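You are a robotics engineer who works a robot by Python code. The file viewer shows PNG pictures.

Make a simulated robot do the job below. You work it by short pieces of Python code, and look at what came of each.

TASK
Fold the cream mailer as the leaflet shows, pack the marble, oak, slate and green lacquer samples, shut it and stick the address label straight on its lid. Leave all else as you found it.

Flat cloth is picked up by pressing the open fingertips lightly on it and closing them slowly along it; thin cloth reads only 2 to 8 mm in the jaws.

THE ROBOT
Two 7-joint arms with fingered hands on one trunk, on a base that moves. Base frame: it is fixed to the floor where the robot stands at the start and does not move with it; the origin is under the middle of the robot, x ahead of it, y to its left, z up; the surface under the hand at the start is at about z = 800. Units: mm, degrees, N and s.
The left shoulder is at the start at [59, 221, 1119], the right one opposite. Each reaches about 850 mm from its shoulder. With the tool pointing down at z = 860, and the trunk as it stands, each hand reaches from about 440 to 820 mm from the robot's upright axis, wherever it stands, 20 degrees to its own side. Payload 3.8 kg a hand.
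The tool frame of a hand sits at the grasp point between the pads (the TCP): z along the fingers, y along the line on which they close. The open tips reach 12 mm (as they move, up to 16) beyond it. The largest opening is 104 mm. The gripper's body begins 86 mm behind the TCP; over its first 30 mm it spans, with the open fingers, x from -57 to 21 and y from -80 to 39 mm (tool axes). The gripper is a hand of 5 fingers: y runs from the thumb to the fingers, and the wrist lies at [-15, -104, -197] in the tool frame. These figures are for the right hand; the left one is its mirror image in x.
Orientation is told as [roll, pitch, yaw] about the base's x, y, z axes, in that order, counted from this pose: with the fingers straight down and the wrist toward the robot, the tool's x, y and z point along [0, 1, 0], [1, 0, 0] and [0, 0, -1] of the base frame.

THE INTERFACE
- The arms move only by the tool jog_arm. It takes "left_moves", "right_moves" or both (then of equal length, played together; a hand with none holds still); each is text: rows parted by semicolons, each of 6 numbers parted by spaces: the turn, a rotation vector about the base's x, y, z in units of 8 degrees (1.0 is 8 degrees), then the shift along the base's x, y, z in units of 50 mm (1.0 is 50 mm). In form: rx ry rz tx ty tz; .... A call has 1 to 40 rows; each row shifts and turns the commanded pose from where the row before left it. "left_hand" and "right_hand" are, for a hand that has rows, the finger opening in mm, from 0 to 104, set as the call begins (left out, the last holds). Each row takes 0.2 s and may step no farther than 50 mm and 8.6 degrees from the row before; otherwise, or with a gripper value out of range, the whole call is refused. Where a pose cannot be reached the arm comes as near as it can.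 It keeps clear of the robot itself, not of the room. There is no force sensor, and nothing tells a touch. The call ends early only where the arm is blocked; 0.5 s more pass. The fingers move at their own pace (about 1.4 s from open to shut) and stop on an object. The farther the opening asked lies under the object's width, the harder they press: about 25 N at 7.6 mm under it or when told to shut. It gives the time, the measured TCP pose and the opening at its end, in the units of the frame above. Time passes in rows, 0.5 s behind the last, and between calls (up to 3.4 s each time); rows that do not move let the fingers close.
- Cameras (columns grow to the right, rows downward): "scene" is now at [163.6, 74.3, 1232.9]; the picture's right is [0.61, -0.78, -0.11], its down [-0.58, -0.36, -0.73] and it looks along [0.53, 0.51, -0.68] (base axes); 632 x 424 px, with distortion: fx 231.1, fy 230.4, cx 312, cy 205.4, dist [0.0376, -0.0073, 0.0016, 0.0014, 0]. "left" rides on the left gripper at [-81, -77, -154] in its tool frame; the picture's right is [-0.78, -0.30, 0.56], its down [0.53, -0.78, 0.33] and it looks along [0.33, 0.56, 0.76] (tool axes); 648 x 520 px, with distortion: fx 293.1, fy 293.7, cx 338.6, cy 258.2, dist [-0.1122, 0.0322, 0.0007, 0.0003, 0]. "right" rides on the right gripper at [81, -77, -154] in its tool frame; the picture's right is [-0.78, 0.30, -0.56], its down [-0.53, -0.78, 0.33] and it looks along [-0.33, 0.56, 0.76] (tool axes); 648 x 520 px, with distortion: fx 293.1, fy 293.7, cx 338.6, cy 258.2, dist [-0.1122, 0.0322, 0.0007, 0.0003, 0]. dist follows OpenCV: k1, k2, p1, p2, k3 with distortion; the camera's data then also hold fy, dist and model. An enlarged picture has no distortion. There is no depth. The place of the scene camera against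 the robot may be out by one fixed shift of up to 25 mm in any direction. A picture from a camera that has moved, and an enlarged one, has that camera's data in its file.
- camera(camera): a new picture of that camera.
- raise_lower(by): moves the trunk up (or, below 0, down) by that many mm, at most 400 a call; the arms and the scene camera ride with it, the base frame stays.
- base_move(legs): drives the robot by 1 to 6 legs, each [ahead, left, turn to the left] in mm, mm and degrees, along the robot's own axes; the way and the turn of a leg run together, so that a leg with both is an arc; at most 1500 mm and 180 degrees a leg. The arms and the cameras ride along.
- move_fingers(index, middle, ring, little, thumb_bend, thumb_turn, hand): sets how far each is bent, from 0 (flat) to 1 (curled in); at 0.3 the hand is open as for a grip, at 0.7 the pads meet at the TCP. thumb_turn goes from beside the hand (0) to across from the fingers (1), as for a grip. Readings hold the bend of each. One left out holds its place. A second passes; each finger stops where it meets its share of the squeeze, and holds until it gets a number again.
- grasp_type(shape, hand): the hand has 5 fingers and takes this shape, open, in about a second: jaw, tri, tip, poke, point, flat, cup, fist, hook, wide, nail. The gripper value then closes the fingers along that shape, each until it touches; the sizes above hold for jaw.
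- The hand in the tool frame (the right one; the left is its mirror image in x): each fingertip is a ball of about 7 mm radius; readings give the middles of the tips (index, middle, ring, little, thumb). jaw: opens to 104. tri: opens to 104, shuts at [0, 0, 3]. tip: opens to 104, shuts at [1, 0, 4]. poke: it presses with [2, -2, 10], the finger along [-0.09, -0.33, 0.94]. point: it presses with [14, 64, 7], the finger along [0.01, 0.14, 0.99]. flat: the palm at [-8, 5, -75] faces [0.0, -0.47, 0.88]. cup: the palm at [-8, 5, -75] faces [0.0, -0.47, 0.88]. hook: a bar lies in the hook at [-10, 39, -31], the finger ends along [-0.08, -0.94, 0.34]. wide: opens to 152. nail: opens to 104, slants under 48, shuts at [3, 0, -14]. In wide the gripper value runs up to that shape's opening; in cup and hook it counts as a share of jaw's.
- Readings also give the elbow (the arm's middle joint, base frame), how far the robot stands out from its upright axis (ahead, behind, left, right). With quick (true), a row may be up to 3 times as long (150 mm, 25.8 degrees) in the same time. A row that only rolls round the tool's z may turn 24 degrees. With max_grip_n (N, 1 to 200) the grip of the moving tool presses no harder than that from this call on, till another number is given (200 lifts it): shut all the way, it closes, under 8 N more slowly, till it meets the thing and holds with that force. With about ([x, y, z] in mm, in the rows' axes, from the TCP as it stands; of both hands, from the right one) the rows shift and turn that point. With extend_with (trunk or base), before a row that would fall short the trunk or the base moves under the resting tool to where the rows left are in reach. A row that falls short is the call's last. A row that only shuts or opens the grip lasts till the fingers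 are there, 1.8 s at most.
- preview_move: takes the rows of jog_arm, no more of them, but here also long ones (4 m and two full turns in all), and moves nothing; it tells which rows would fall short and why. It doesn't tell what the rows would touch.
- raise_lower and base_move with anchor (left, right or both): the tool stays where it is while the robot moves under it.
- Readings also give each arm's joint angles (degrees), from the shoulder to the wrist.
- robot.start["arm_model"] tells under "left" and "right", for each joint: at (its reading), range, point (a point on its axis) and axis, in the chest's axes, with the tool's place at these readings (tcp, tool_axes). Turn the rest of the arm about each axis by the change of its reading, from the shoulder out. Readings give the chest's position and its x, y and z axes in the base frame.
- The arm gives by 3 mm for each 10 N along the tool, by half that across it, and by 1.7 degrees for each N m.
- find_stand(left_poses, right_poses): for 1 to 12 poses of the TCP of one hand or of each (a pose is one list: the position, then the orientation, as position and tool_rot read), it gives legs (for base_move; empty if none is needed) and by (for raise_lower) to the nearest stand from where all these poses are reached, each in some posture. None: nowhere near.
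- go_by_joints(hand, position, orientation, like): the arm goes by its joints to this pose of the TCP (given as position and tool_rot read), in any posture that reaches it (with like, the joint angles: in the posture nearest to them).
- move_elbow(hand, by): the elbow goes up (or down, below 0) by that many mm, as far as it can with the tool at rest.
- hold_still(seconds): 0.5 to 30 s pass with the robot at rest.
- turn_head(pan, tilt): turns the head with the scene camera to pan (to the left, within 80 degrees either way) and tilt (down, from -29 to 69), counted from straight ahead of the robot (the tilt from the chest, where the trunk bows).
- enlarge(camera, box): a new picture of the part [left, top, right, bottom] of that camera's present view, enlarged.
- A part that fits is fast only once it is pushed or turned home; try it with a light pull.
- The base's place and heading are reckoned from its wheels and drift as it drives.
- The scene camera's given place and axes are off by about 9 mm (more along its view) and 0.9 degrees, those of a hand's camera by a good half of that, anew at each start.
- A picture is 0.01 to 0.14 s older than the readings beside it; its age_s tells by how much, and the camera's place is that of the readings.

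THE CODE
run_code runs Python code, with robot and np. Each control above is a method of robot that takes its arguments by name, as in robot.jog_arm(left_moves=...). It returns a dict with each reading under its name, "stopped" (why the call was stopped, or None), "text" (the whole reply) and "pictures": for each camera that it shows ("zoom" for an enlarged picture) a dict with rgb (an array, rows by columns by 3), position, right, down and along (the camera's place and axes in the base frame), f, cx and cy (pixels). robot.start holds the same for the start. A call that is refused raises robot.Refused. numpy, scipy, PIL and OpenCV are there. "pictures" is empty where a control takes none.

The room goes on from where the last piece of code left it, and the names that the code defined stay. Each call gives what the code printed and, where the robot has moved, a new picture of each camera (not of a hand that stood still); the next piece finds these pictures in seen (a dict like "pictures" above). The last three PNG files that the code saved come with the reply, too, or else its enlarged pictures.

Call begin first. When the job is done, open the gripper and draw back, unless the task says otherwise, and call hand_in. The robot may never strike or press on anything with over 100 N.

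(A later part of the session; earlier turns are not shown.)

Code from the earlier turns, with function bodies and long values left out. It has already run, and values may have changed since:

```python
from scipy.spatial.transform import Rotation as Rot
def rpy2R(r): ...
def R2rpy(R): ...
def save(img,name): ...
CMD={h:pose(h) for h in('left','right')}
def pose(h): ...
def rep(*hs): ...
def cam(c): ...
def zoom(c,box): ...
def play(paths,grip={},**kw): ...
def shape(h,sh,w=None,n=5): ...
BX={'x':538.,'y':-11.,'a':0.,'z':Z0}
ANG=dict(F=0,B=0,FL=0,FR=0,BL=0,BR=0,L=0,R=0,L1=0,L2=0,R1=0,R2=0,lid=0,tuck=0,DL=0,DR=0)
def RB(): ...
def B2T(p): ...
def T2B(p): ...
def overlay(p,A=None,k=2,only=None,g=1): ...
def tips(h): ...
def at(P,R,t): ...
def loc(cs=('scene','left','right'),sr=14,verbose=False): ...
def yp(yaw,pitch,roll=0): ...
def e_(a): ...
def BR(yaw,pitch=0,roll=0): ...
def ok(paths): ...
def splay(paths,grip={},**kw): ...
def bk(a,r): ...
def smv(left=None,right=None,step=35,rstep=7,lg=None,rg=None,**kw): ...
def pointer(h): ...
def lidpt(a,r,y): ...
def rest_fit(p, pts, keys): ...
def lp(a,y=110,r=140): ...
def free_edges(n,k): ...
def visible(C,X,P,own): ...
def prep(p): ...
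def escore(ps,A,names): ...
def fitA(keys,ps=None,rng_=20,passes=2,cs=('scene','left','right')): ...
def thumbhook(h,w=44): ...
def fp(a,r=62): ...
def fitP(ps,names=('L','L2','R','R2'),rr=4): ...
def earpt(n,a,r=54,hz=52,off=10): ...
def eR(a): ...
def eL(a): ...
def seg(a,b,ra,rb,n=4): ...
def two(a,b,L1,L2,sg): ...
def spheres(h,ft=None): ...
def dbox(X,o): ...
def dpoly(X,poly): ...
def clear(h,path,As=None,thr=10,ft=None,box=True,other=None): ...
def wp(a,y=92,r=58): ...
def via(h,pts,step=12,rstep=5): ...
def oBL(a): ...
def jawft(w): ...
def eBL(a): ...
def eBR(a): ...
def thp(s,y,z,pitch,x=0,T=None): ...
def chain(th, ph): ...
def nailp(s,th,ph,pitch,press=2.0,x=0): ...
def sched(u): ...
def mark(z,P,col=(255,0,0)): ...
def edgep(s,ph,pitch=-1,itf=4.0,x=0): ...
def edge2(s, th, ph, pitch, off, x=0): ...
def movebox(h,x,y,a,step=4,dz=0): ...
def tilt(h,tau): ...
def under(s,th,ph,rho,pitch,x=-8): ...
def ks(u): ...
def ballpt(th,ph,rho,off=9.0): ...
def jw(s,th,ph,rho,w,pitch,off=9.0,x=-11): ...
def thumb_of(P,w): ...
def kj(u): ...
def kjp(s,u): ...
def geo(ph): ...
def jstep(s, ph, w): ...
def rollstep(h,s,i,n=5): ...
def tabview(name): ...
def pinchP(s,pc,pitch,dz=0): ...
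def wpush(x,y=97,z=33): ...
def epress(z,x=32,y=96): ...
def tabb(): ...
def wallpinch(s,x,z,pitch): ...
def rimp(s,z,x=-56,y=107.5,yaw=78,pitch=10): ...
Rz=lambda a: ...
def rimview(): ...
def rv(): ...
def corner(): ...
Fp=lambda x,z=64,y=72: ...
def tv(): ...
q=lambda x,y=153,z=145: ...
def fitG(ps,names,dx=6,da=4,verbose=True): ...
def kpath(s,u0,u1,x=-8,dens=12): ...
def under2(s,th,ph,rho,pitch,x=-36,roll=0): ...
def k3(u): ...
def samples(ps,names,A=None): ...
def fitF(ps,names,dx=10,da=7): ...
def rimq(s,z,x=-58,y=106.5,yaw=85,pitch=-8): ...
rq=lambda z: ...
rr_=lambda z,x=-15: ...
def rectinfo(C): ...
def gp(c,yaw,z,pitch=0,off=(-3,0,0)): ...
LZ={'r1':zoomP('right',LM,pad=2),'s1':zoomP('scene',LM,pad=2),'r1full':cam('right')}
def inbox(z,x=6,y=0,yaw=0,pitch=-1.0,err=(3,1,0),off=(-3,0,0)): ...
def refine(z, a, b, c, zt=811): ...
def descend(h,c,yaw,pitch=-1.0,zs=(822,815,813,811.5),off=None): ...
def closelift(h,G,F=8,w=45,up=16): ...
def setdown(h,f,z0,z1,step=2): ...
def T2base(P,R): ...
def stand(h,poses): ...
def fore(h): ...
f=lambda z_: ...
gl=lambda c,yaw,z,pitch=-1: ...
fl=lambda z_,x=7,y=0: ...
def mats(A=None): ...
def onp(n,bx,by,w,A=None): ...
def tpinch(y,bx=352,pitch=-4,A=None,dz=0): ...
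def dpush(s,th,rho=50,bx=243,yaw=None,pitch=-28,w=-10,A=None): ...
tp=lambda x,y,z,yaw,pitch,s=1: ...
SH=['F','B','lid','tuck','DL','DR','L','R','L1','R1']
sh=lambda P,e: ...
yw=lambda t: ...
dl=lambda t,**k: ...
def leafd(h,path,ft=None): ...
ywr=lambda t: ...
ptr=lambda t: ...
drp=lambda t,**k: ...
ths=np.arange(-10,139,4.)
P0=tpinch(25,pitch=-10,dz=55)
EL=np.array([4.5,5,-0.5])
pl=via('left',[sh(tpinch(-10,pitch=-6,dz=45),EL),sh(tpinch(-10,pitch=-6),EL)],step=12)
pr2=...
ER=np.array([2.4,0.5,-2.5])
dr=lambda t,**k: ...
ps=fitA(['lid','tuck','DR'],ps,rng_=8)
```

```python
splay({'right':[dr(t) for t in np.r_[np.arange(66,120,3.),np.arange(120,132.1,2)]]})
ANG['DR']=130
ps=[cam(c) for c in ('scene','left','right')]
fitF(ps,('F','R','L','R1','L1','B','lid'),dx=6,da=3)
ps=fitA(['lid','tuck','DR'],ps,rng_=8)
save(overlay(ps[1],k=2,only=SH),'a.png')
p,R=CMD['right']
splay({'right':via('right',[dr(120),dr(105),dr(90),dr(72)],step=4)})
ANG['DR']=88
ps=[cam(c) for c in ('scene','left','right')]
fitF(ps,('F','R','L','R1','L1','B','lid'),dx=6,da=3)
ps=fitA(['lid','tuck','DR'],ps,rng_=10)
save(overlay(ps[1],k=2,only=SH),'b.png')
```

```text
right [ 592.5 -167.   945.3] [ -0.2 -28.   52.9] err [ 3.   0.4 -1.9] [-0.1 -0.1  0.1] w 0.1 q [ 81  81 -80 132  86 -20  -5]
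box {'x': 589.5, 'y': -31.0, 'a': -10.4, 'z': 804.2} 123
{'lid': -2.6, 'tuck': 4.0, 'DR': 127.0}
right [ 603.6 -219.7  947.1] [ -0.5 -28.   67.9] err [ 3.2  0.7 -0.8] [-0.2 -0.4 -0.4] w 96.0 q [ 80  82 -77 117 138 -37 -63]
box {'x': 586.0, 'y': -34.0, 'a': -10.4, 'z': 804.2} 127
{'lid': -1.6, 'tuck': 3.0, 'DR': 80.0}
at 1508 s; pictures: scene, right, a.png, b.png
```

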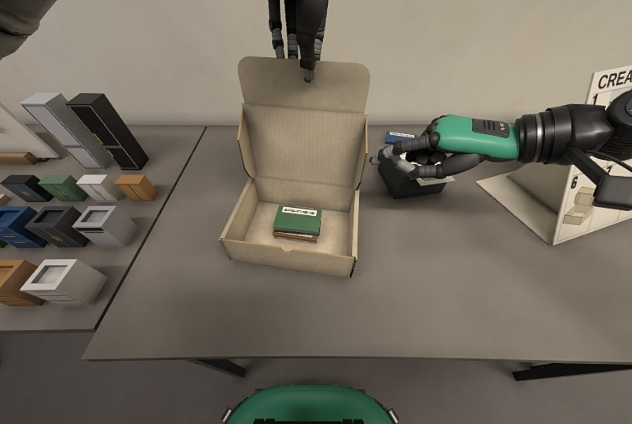

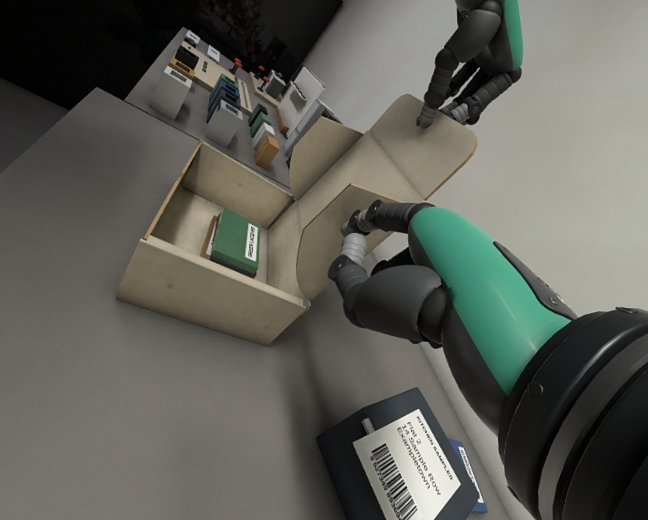

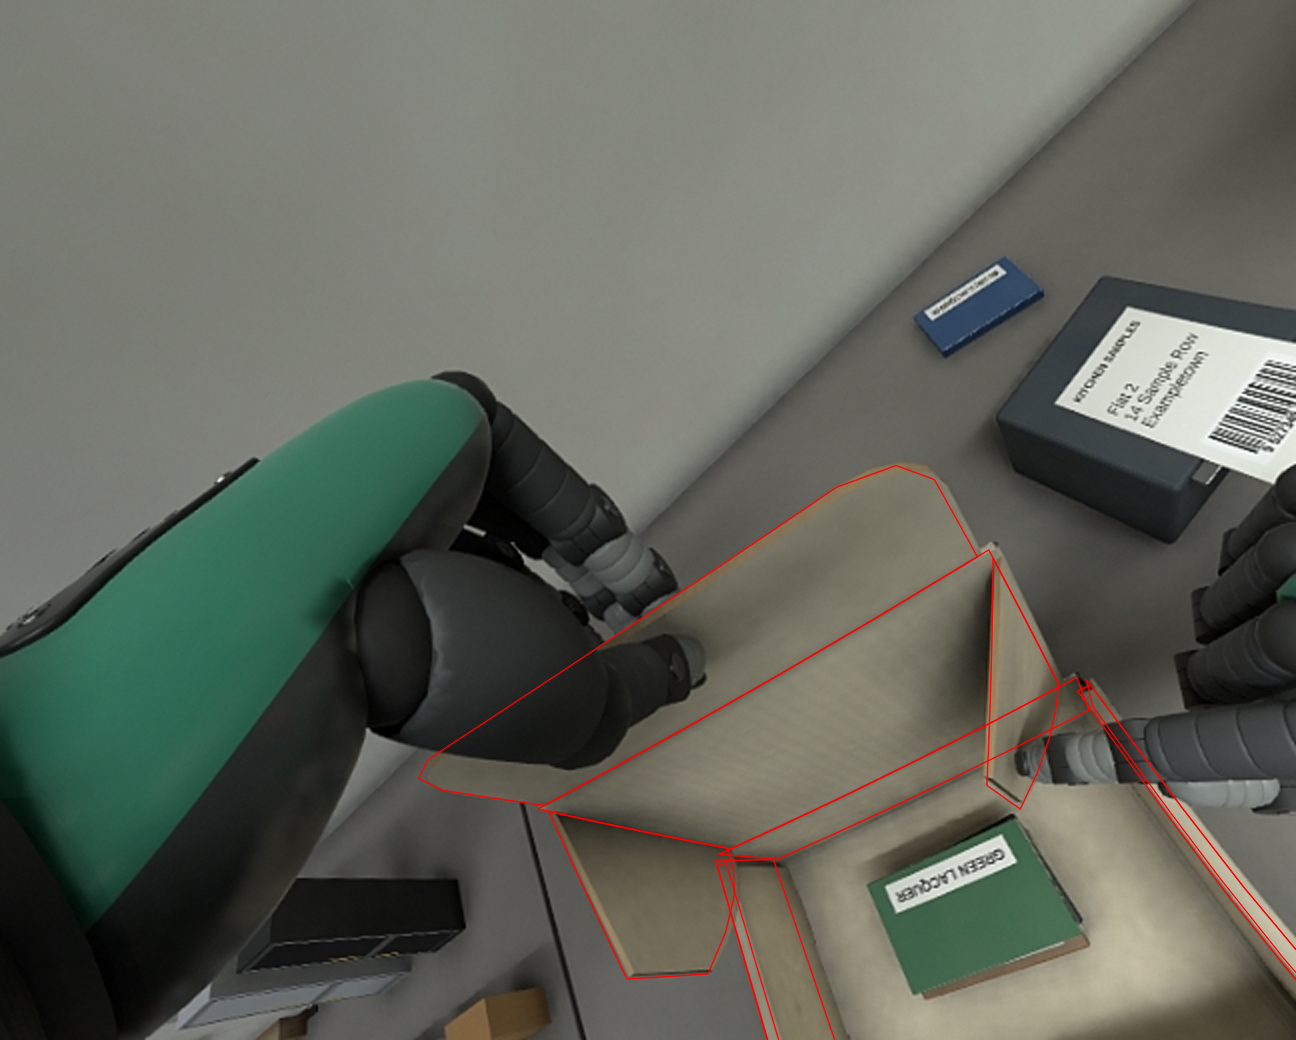

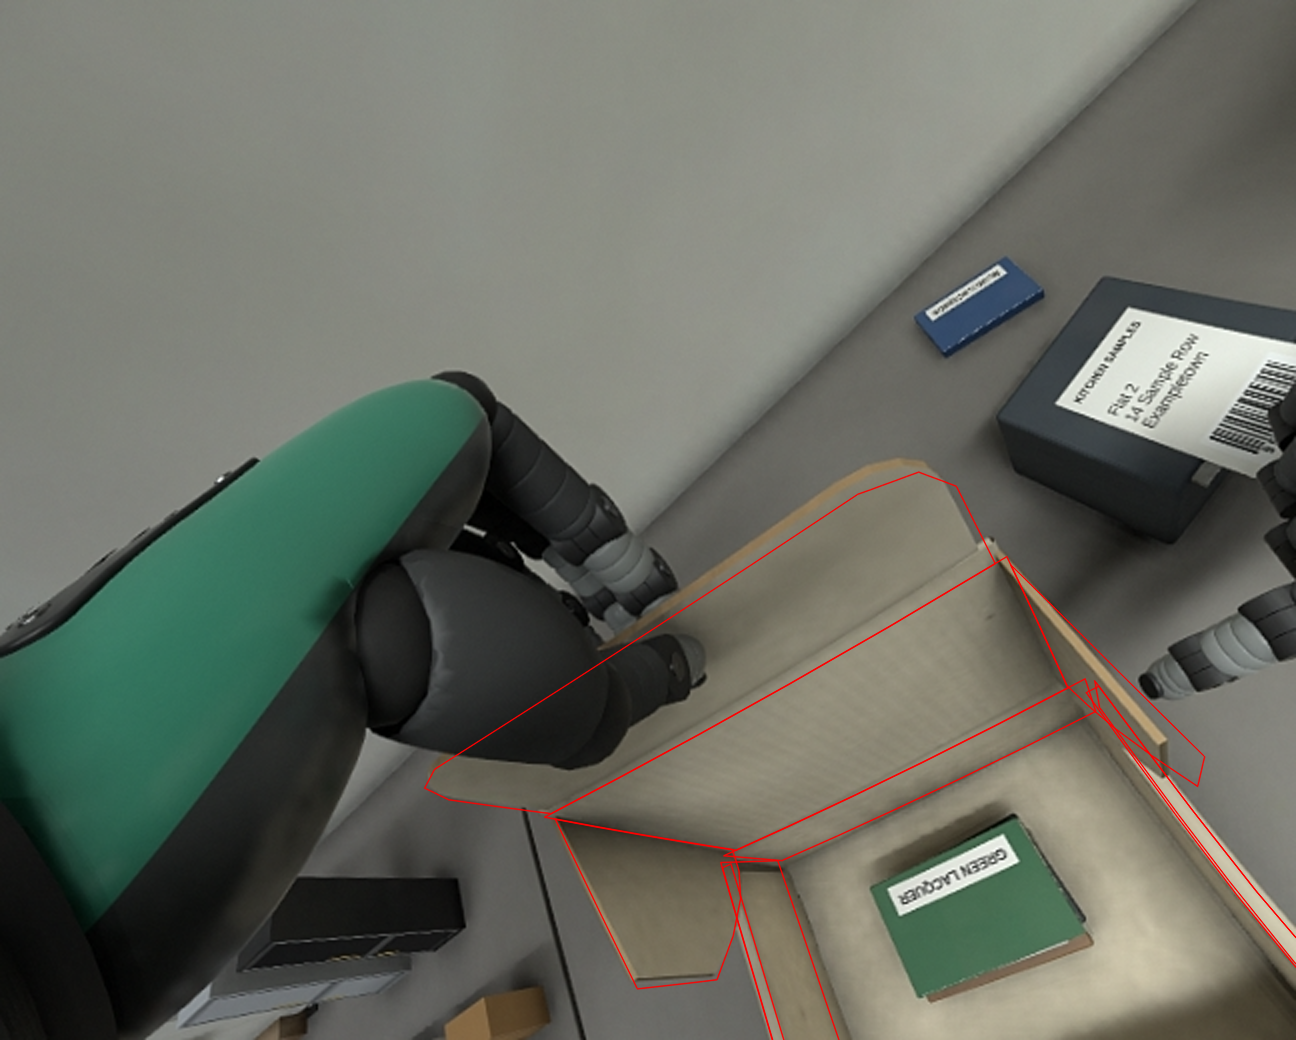

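```python
ANG.update(lid=-3.2,tuck=4)
splay({'right':[dr(t) for t in np.r_[np.arange(76,125,4.),np.arange(126,140.1,2)]]})
ANG['DR']=137
ps=[cam(c) for c in ('scene','left','right')]
fitF(ps,('F','R','L','R1','L1','B'),dx=6,da=3)
ps=fitA(['lid','tuck','DR'],ps,rng_=8)
save(overlay(ps[1],k=2,only=SH),'a.png')
splay({'right':via('right',[dr(130),dr(118),dr(105),dr(90),dr(72)],step=4)})
ANG['DR']=92
ps=[cam(c) for c in ('scene','left','right')]
fitF(ps,('F','R','L','R1','L1','B'),dx=6,da=3)
ps=fitA(['lid','tuck','DR'],ps,rng_=10)
save(overlay(ps[1],k=2,only=SH),'b.png')
```

```text
right [ 598.6 -163.4  945.9] [ -0.3 -28.3  51.9] err [ 1.7  0.5 -1.9] [ 0.1 -0.4  0.2] w 96.0 q [ 84  80 -84 132  81 -20   1]
box {'x': 590.0, 'y': -33.5, 'a': -8.9, 'z': 804.2} 125
{'lid': -2.2, 'tuck': 3.0, 'DR': 134.0}
right [ 606.5 -221.1  946.2] [ -0.1 -28.   69.5] err [ 1.3  1.1 -1.4] [-0.  -0.1 -0.2] w 96.0 q [ 77  80 -74 115 139 -40 -64]
box {'x': 590.5, 'y': -35.5, 'a': -8.2, 'z': 804.2} 133
{'lid': -2.2, 'tuck': 4.0, 'DR': 96.0}
at 1516 s; pictures: scene, right, a.png, b.png
```

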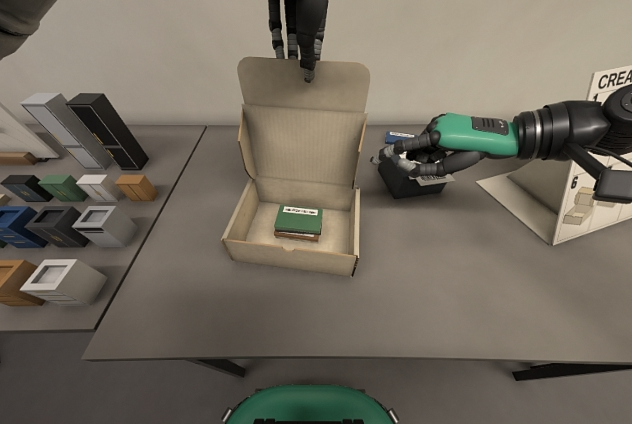

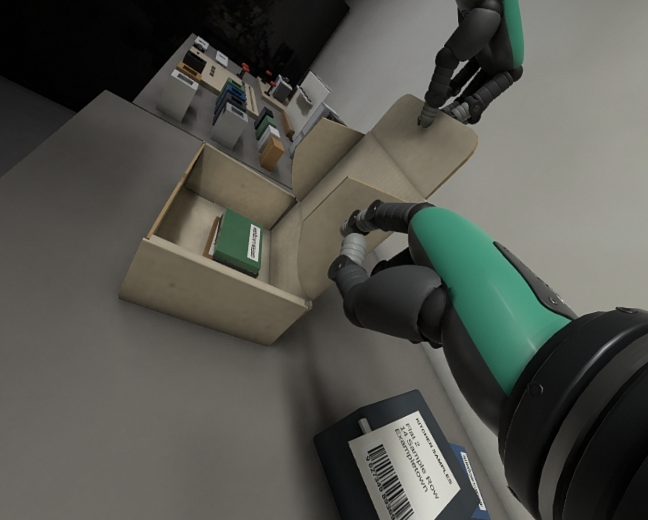

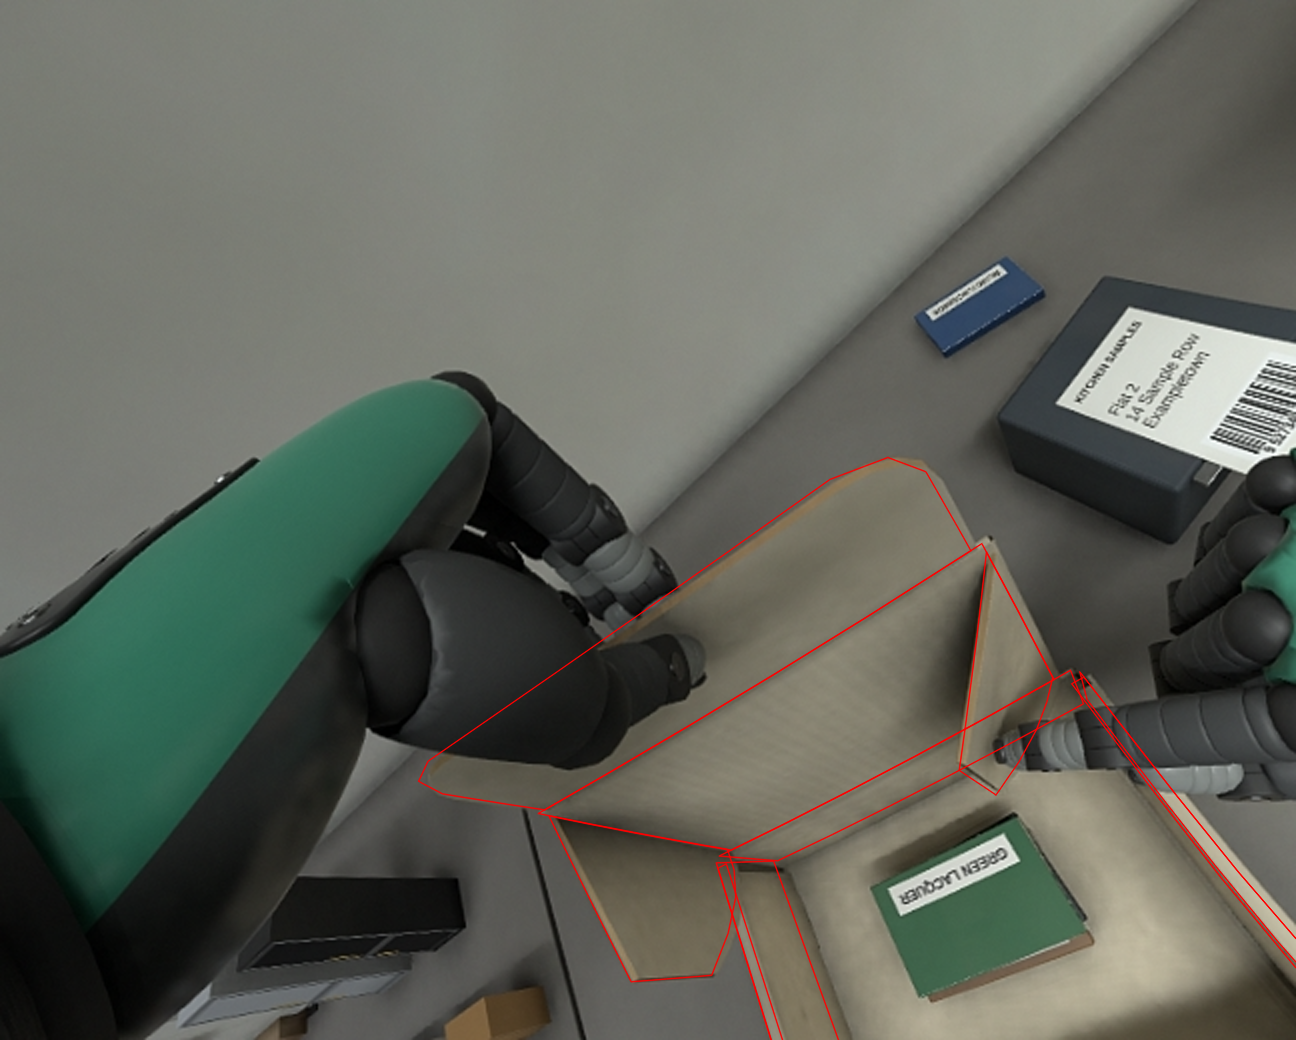

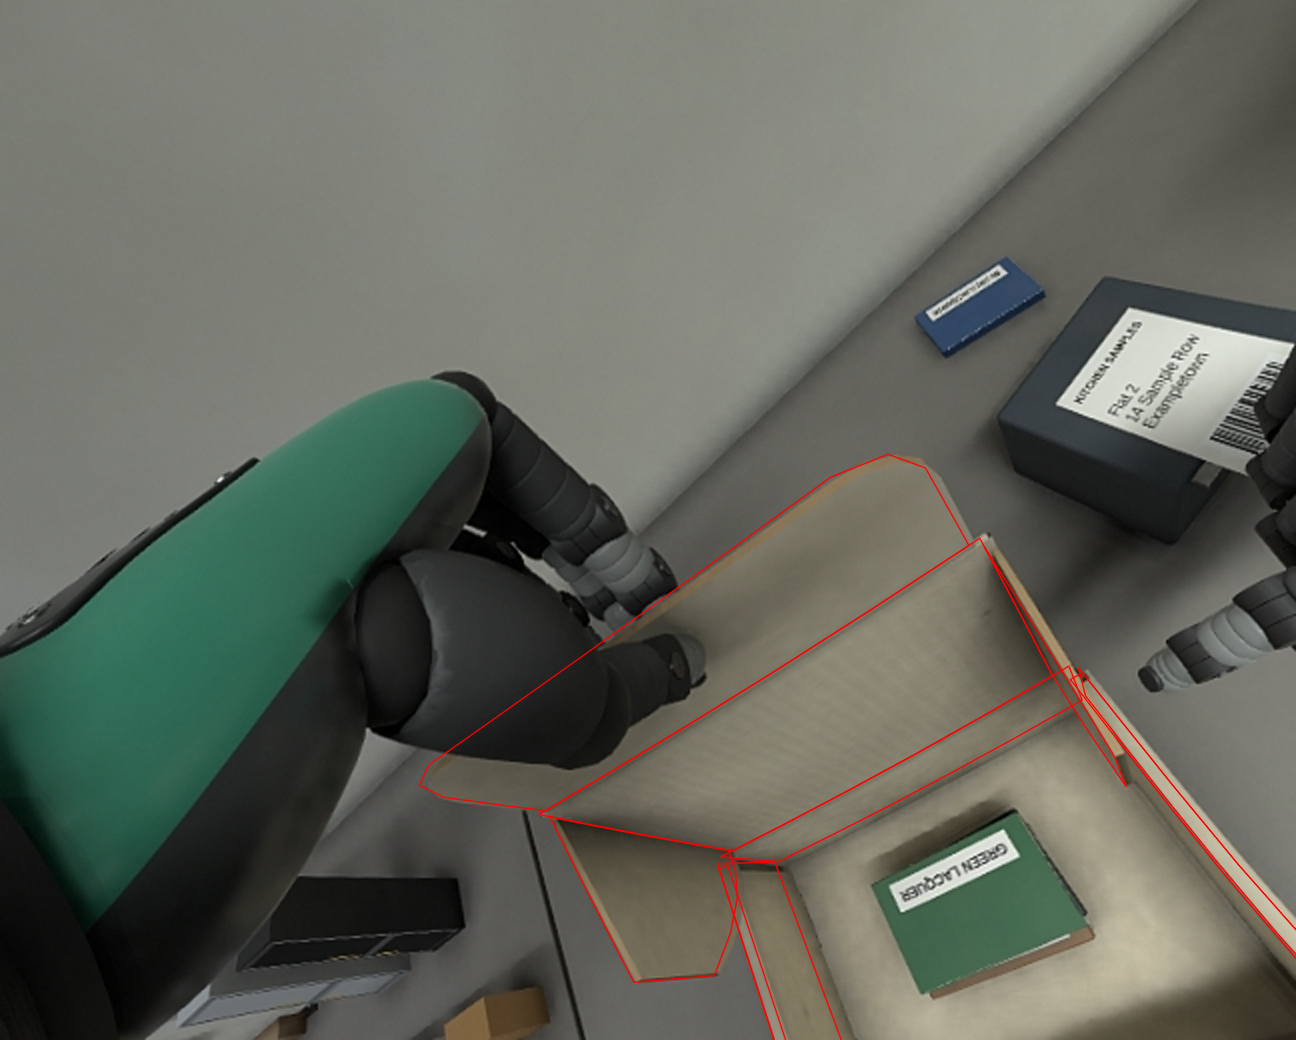

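```python
splay({'right':via('right',[tp(40,170,180,78,-25,-1),tp(20,215,190,72,-22,-1)],step=20)})
ps=[cam(c) for c in ('scene','left','right')]
fitF(ps,('F','R','L','R1','L1','B'),dx=4,da=2)
ps=fitA(['lid','tuck','DR','DL'],ps,rng_=5)
p,R=pose('left');q=T2B(p+R@[0,0,3.5]);loc=np.linalg.inv(mats()['tuck'])@np.r_[q,1];print('pinch in tuck',loc, 'yaw',R2rpy(R))
pc,Rc=CMD['left']
Mt0=mats()['tuck'];t0=ANG['tuck'];c0=ANG['lid']
def trot(t,c=None,lag=0):
    c=c0 if c is None else c
    M=mats({'tuck':t,'lid':c})['tuck']
    q2=(M@loc)[:3]
    d=(t-t0)+(c-c0)-lag
    Rn=RB()@Rot.from_rotvec([0,-np.radians(d),0]).as_matrix()@RB().T@Rc
    return at(B2T(q2)-(p+R@[0,0,3.5]-(pc+Rc@[0,0,3.5])),Rn,[0,0,3.5])
ts=np.arange(t0+3,103,3.)
lagf=lambda t: np.interp(t,[0,20,60,102],[0,-3,3,18])
pt=[trot(t,lag=lagf(t)) for t in ts]
print(R2rpy(pt[-1][1]),pt[-1][0])
clear('left',pt,[{'tuck':t} for t in ts],thr=20)
ok({'left':pt})
```

```text
right [ 567.2 -309.   969.3] [ -0.5 -22.1  63.8] err [ 0.8  0.7 -1.3] [-0.1 -0.5 -0.2] w 96.0 q [ 77  97 -70 119 141 -47 -64]
box {'x': 589.0, 'y': -36.5, 'a': -8.9, 'z': 804.2} 135
{'lid': -1.2, 'tuck': 4.0, 'DR': 98.0, 'DL': 100.0}
pinch in tuck [351.1 -11.4  -5.    1. ] yaw [ -0.3  -5.9 -12.7]
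[ 34.8 -83.5 -44.3] [ 619.6  -58.4 1029.4]
clear left {'thumb/tuck': (-8, 31), 'little/tuck': (-4, 5), 'index/tuck': (-3, 0), 'middle/tuck': (-2, 0), 'ring/tuck': (-2, 0)}
at 1518 s; pictures: scene, right
```

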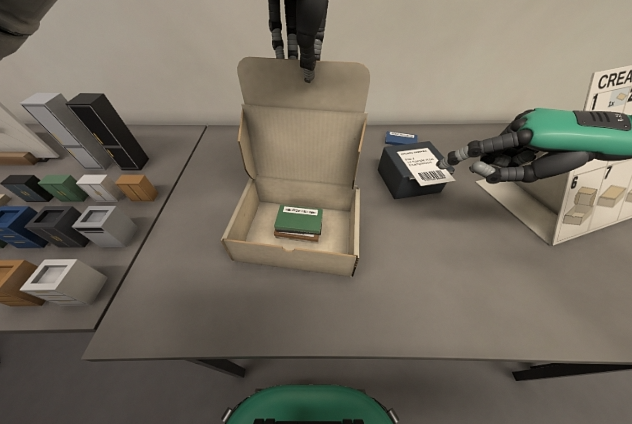

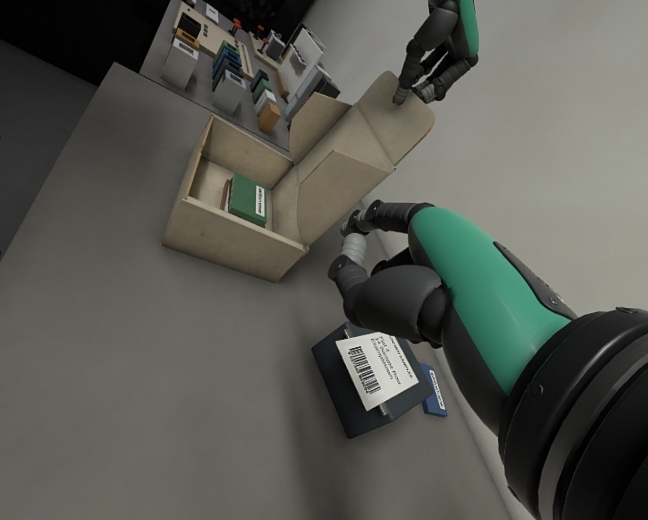

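```python
loc=np.array([351.1,-11.4,-1.3,1]);off=(pc+Rc@[0,0,3.5])-B2T((mats()['tuck']@loc)[:3]);print(off)
def trot(t,c=None,lag=0):
    c=c0 if c is None else c
    q2=(mats({'tuck':t,'lid':c})['tuck']@loc)[:3]
    d=(t-t0)+(c-c0)-lag
    return at(B2T(q2)+off,BR(np.interp(t,[t0,30],[-3.6,0]),-6-d),[0,0,3.5])
pt=[trot(t,lag=lagf(t)) for t in ts]
ok({'left':pt})
n=17
splay({'left':pt[:n]});ANG['tuck']=ts[n-1];print(ts[n-1])
ps=[cam(c) for c in ('scene','left','right')]
fitF(ps,('F','R','L','R1','L1','B'),dx=4,da=2)
ps=fitA(['lid','tuck'],ps,rng_=10)
save(overlay(ps[2],k=2,only=SH),'a.png')
```

```text
[ 0.5 -5.6  1.5]
left [ 638.9  -55.7 1066.8] [ -0.1 -55.   -9.1] err [2.6 5.3 2.3] [-0.1 -0.2 -0.2] w 0.1 q [ 85  37 -83 136 -12 -88  83]
55.0
box {'x': 585.0, 'y': -38.0, 'a': -7.2, 'z': 804.2} 58
{'lid': -8.2, 'tuck': 55.0}
at 1522 s; pictures: scene, left, a.png
```

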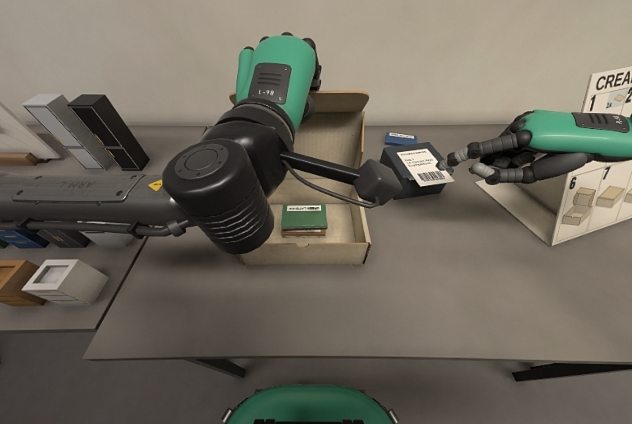

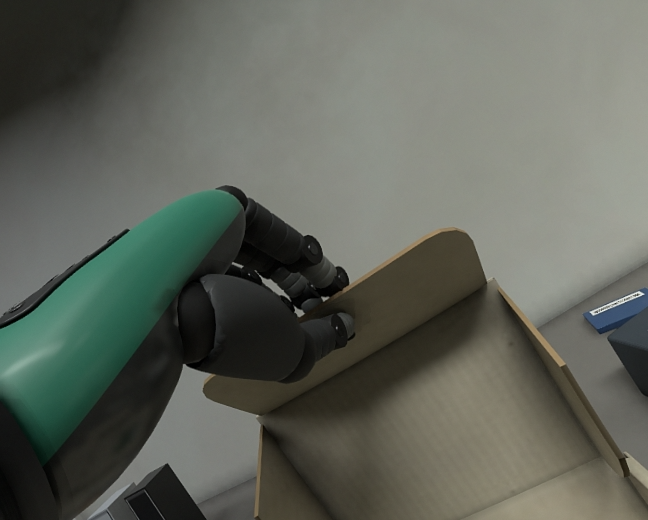

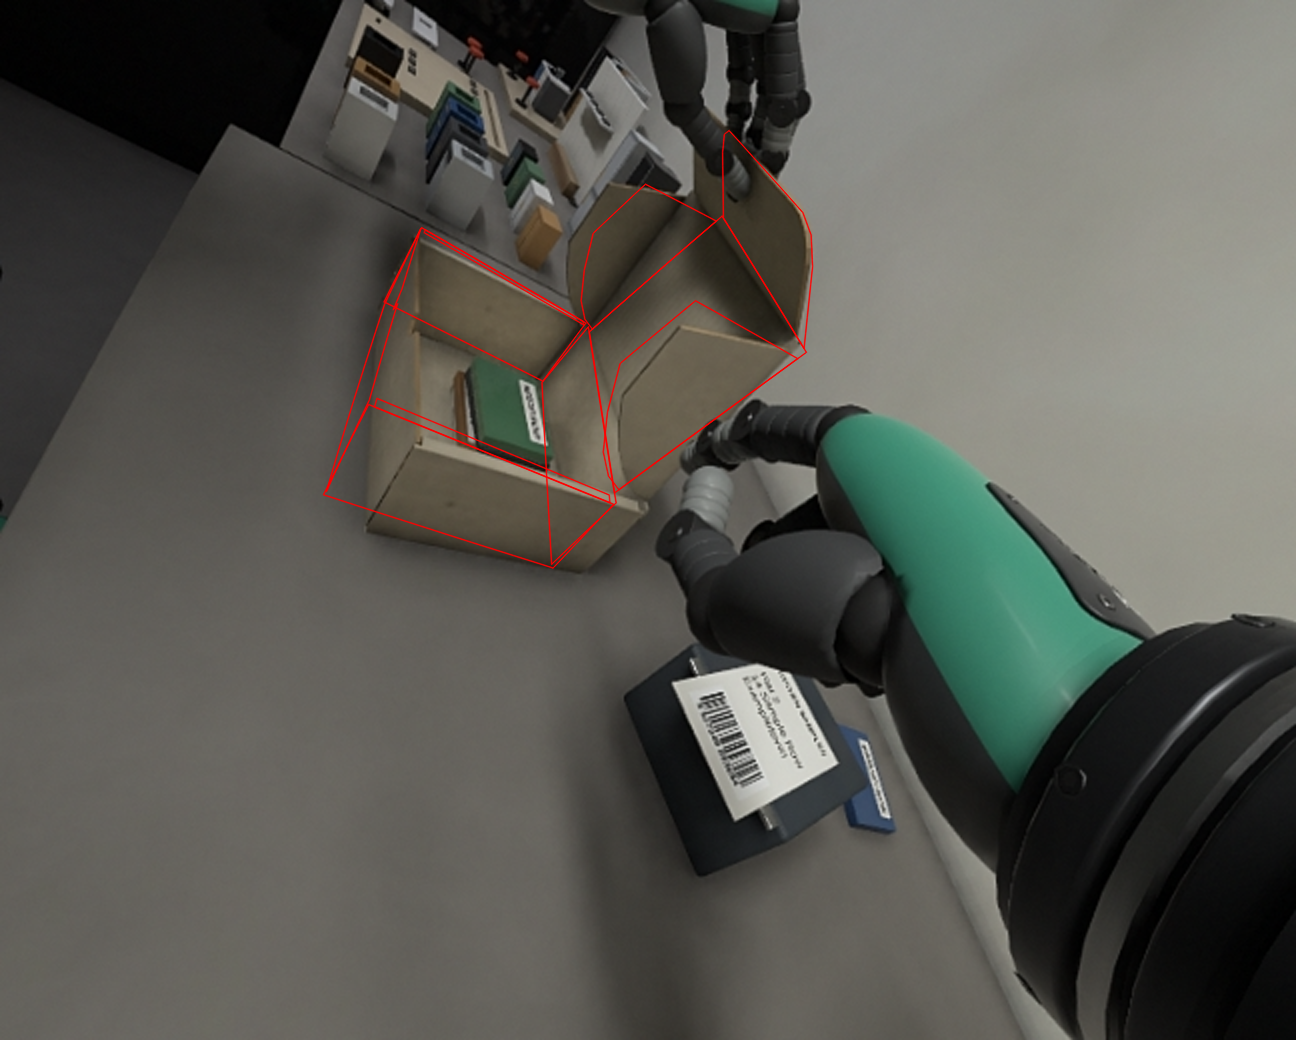

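```python
BX.update(x=598,y=-42,a=0);ANG.update(lid=0,tuck=50)
fitF(ps,('F','R','L','R1','L1','B'),dx=14,da=6)
ps=fitA(['lid','tuck'],ps,rng_=14)
ps=fitA(['DL','DR','lid','tuck'],ps,rng_=5)
save(overlay(ps[2],k=2,only=SH),'a.png');save(overlay(ps[1],k=2,only=SH),'b.png')
p,R=pose('left');q=T2B(p+R@[0,0,3.5]);print('pinch in tuck',np.linalg.inv(mats()['tuck'])@np.r_[q,1])
```

```text
box {'x': 598.5, 'y': -46.0, 'a': -0.2, 'z': 804.2} 101
{'lid': 3.0, 'tuck': 46.0}
{'DL': 101.0, 'DR': 101.0, 'lid': 3.0, 'tuck': 46.0}
pinch in tuck [351.8 -10.   -1.    1. ]
at 1522 s; pictures: a.png, b.png
```

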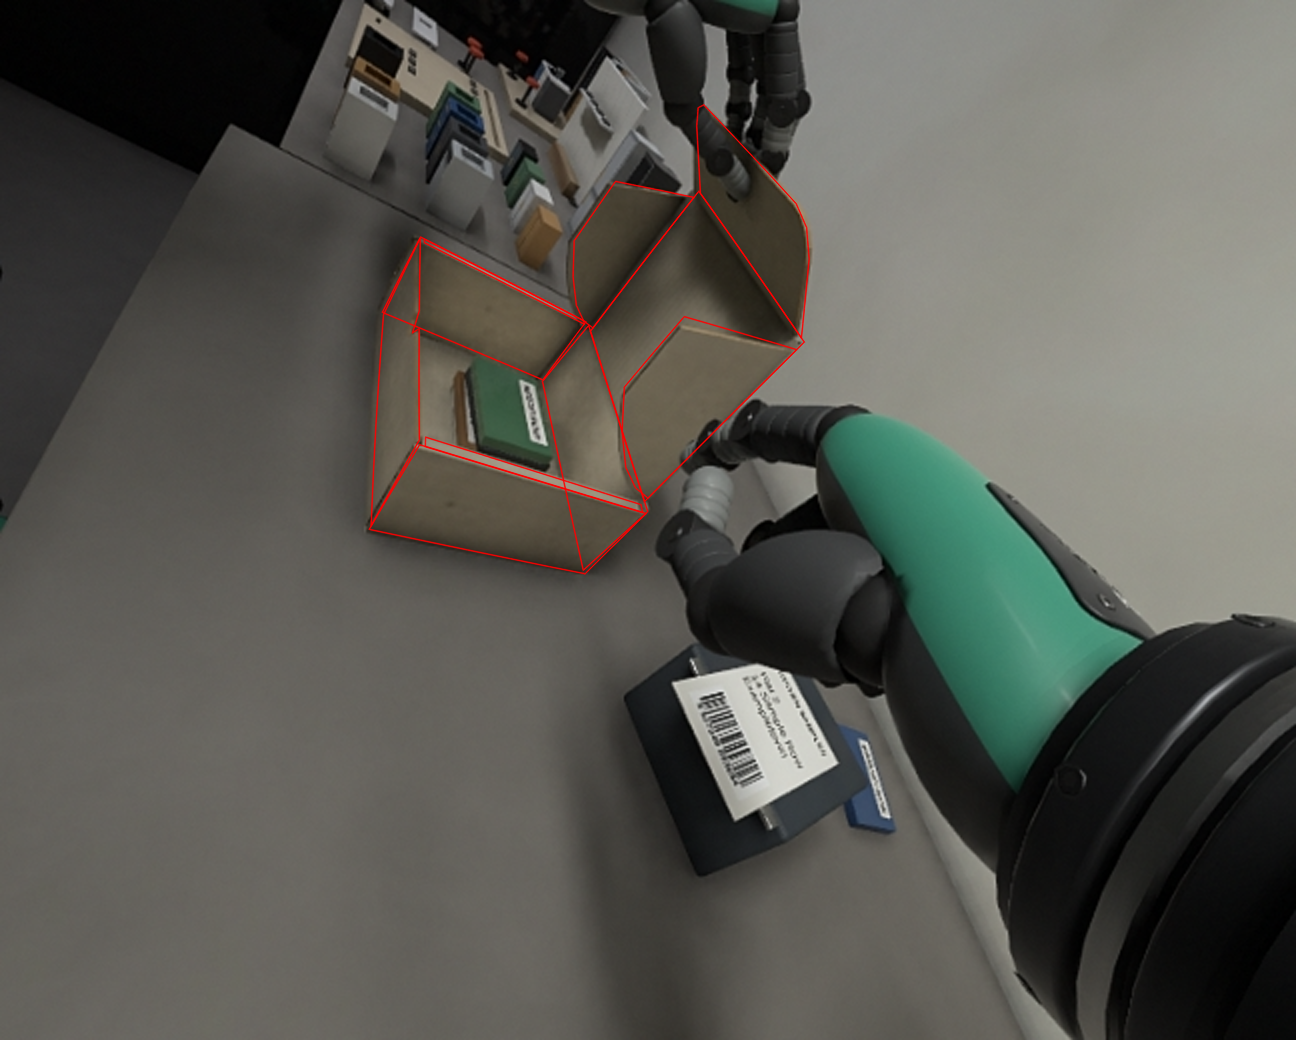

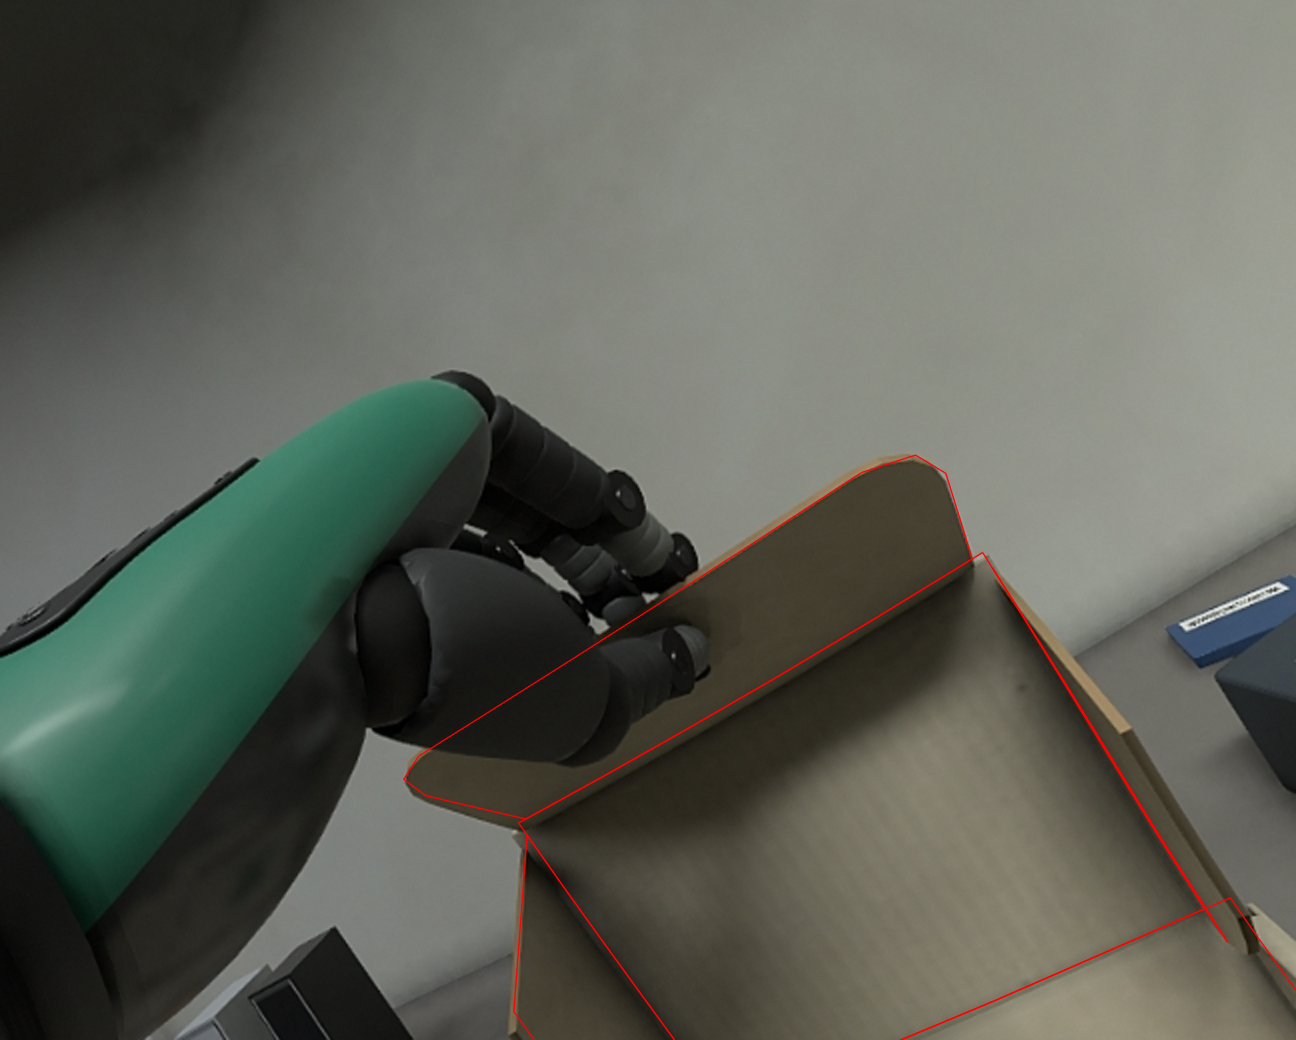

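```python
pc,Rc=CMD['left'];p,R=pose('left')
loc=np.array([351.8,-10,-1,1]);off=(pc+Rc@[0,0,3.5])-B2T((mats()['tuck']@loc)[:3]);print(off,R2rpy(Rc))
def trot2(t):
    u=(t-46)/(100-46)
    q2=(mats({'tuck':t,'lid':3+5*u})['tuck']@loc)[:3]
    R=RB()@Rot.from_rotvec([0,0,np.radians(-8.7*max(0,1-2*u))]).as_matrix()@rpy2R([0,-55-33*u,0])
    return at(B2T(q2)+off,R,[0,0,3.5])
ts=np.arange(48,100.1,2.)
pt=[trot2(t) for t in ts]
clear('left',pt,[{'tuck':t,'lid':3+5*(t-46)/54} for t in ts],thr=20)
ok({'left':pt})
splay({'left':pt[:15]});ANG.update(tuck=ts[14],lid=5.5);print(ts[14])
ps=[cam(c) for c in ('scene','left','right')]
fitF(ps,('F','R','L','R1','L1','B'),dx=10,da=5)
ps=fitA(['lid','tuck'],ps,rng_=10)
save(overlay(ps[2],k=2,only=SH),'a.png');fore('left')
```

```text
[-2.6 -5.3 -2.3] [  0.  -54.7  -9. ]
clear left {'little/tuck': (-9, 1), 'ring/tuck': (-8, 6), 'index/tuck': (-7, 3), 'middle/tuck': (-7, 15), 'thumb/tuck': (-2, 26)}
left [ 617.5  -57.  1039.4] [ -0.8 -73.7  -0.3] err [3.  4.3 1.7] [-0.2 -0.4 -0.8] w 0.1 q [  77   30  -97  130  -48 -100   87]
76.0
box {'x': 600.0, 'y': -47.5, 'a': 0.5, 'z': 804.2} 92
{'lid': 8.5, 'tuck': 73.0}
elbow [ 436.  286. 1016.] wrist [400. -38. 995.] {'lid': 253, 'tuck': 191, 'DL': 192, 'DR': 226}
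at 1526 s; pictures: scene, left, a.png
```

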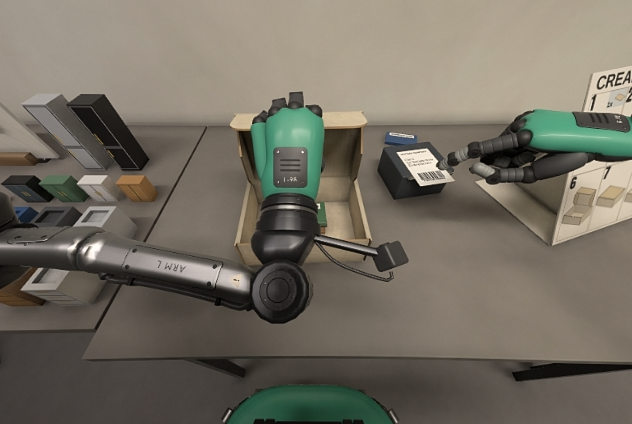

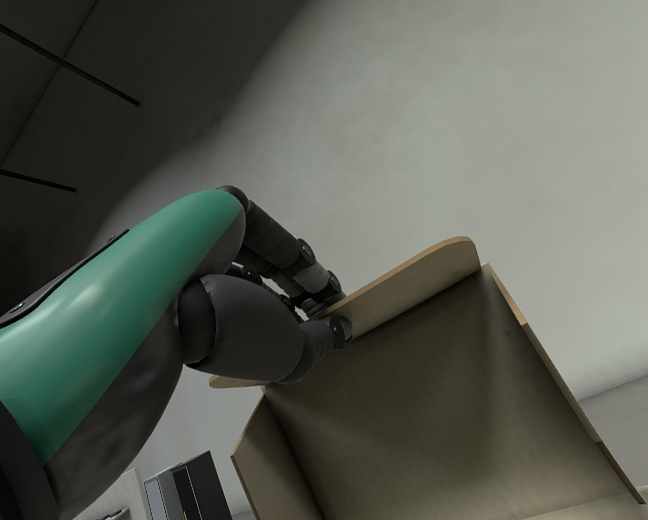

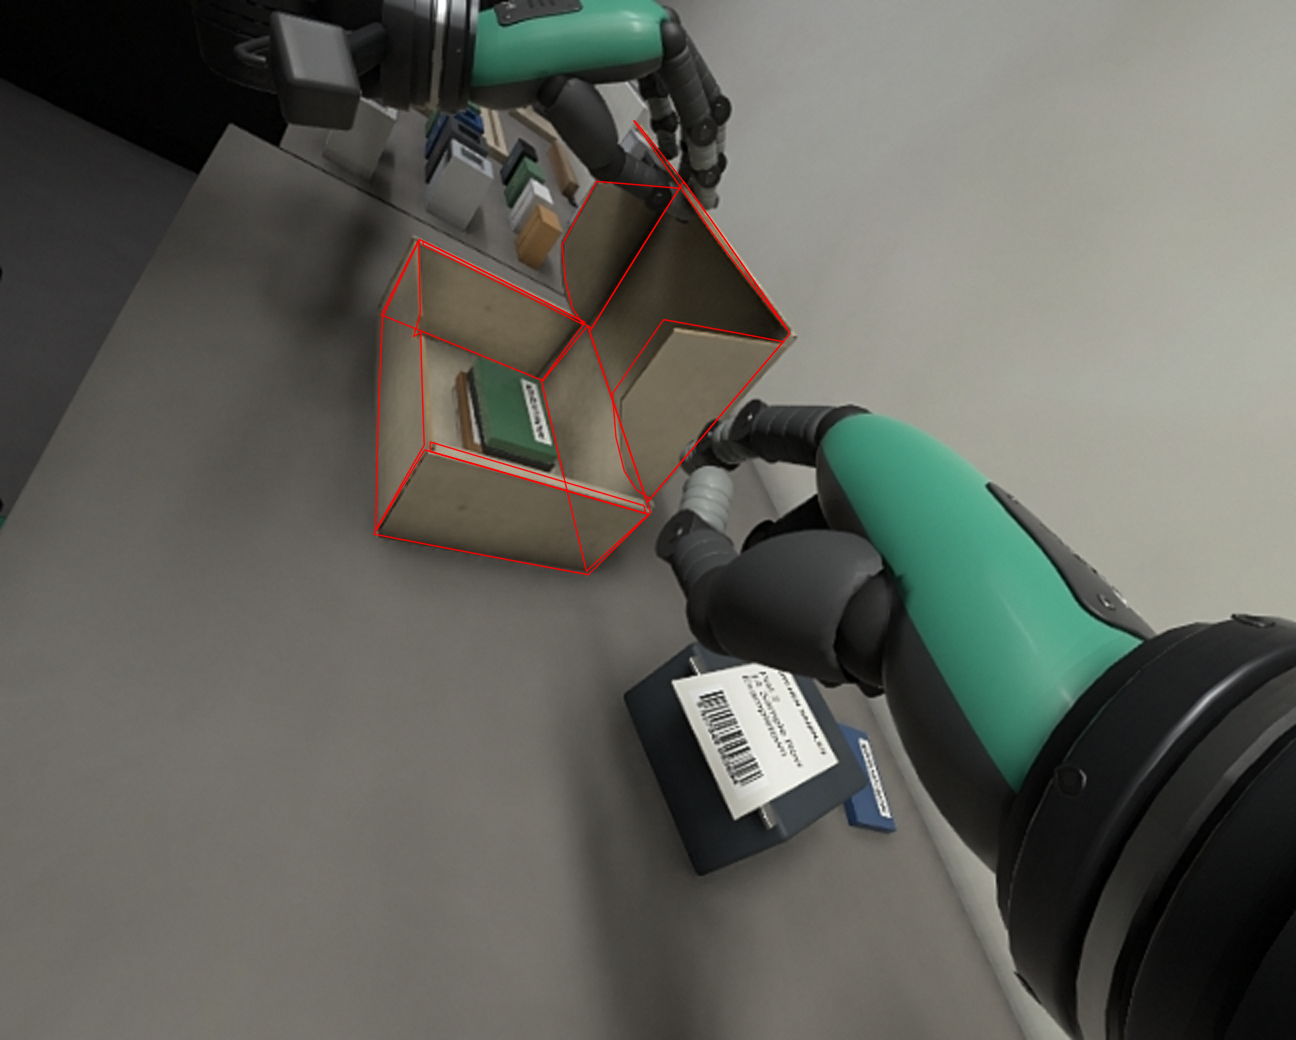

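```python
print([j['range'] for j in robot.start['arm_model']['left']['joints']] if 'joints' in robot.start['arm_model']['left'] else robot.start['arm_model']['left'].keys())
splay({'left':pt[15:]});ANG.update(tuck=98,lid=10)
ps=[cam(c) for c in ('scene','left','right')]
fitF(ps,('F','R','L','R1','L1','B'),dx=6,da=3)
ps=fitA(['lid','tuck'],ps,rng_=8)
save(overlay(ps[2],k=2,only=SH),'a.png');fore('left')
```

```text
dict_keys(['at', 'range', 'point', 'axis', 'slides', 'tcp', 'tool_axes'])
left [ 611.5  -58.4 1014.9] [  5.9 -88.6  -6.7] err [2.7 2.9 2. ] [ 0.1 -0.6 -0.6] w 0.1 q [  68   29 -100  119  -73  -98   93]
box {'x': 599.5, 'y': -48.5, 'a': 0.8, 'z': 804.2} 101
{'lid': 7.0, 'tuck': 99.0}
elbow [420. 282. 972.] wrist [412. -40. 916.] {'lid': 258, 'tuck': 202, 'DL': 194, 'DR': 221}
at 1528 s; pictures: scene, left, a.png
```

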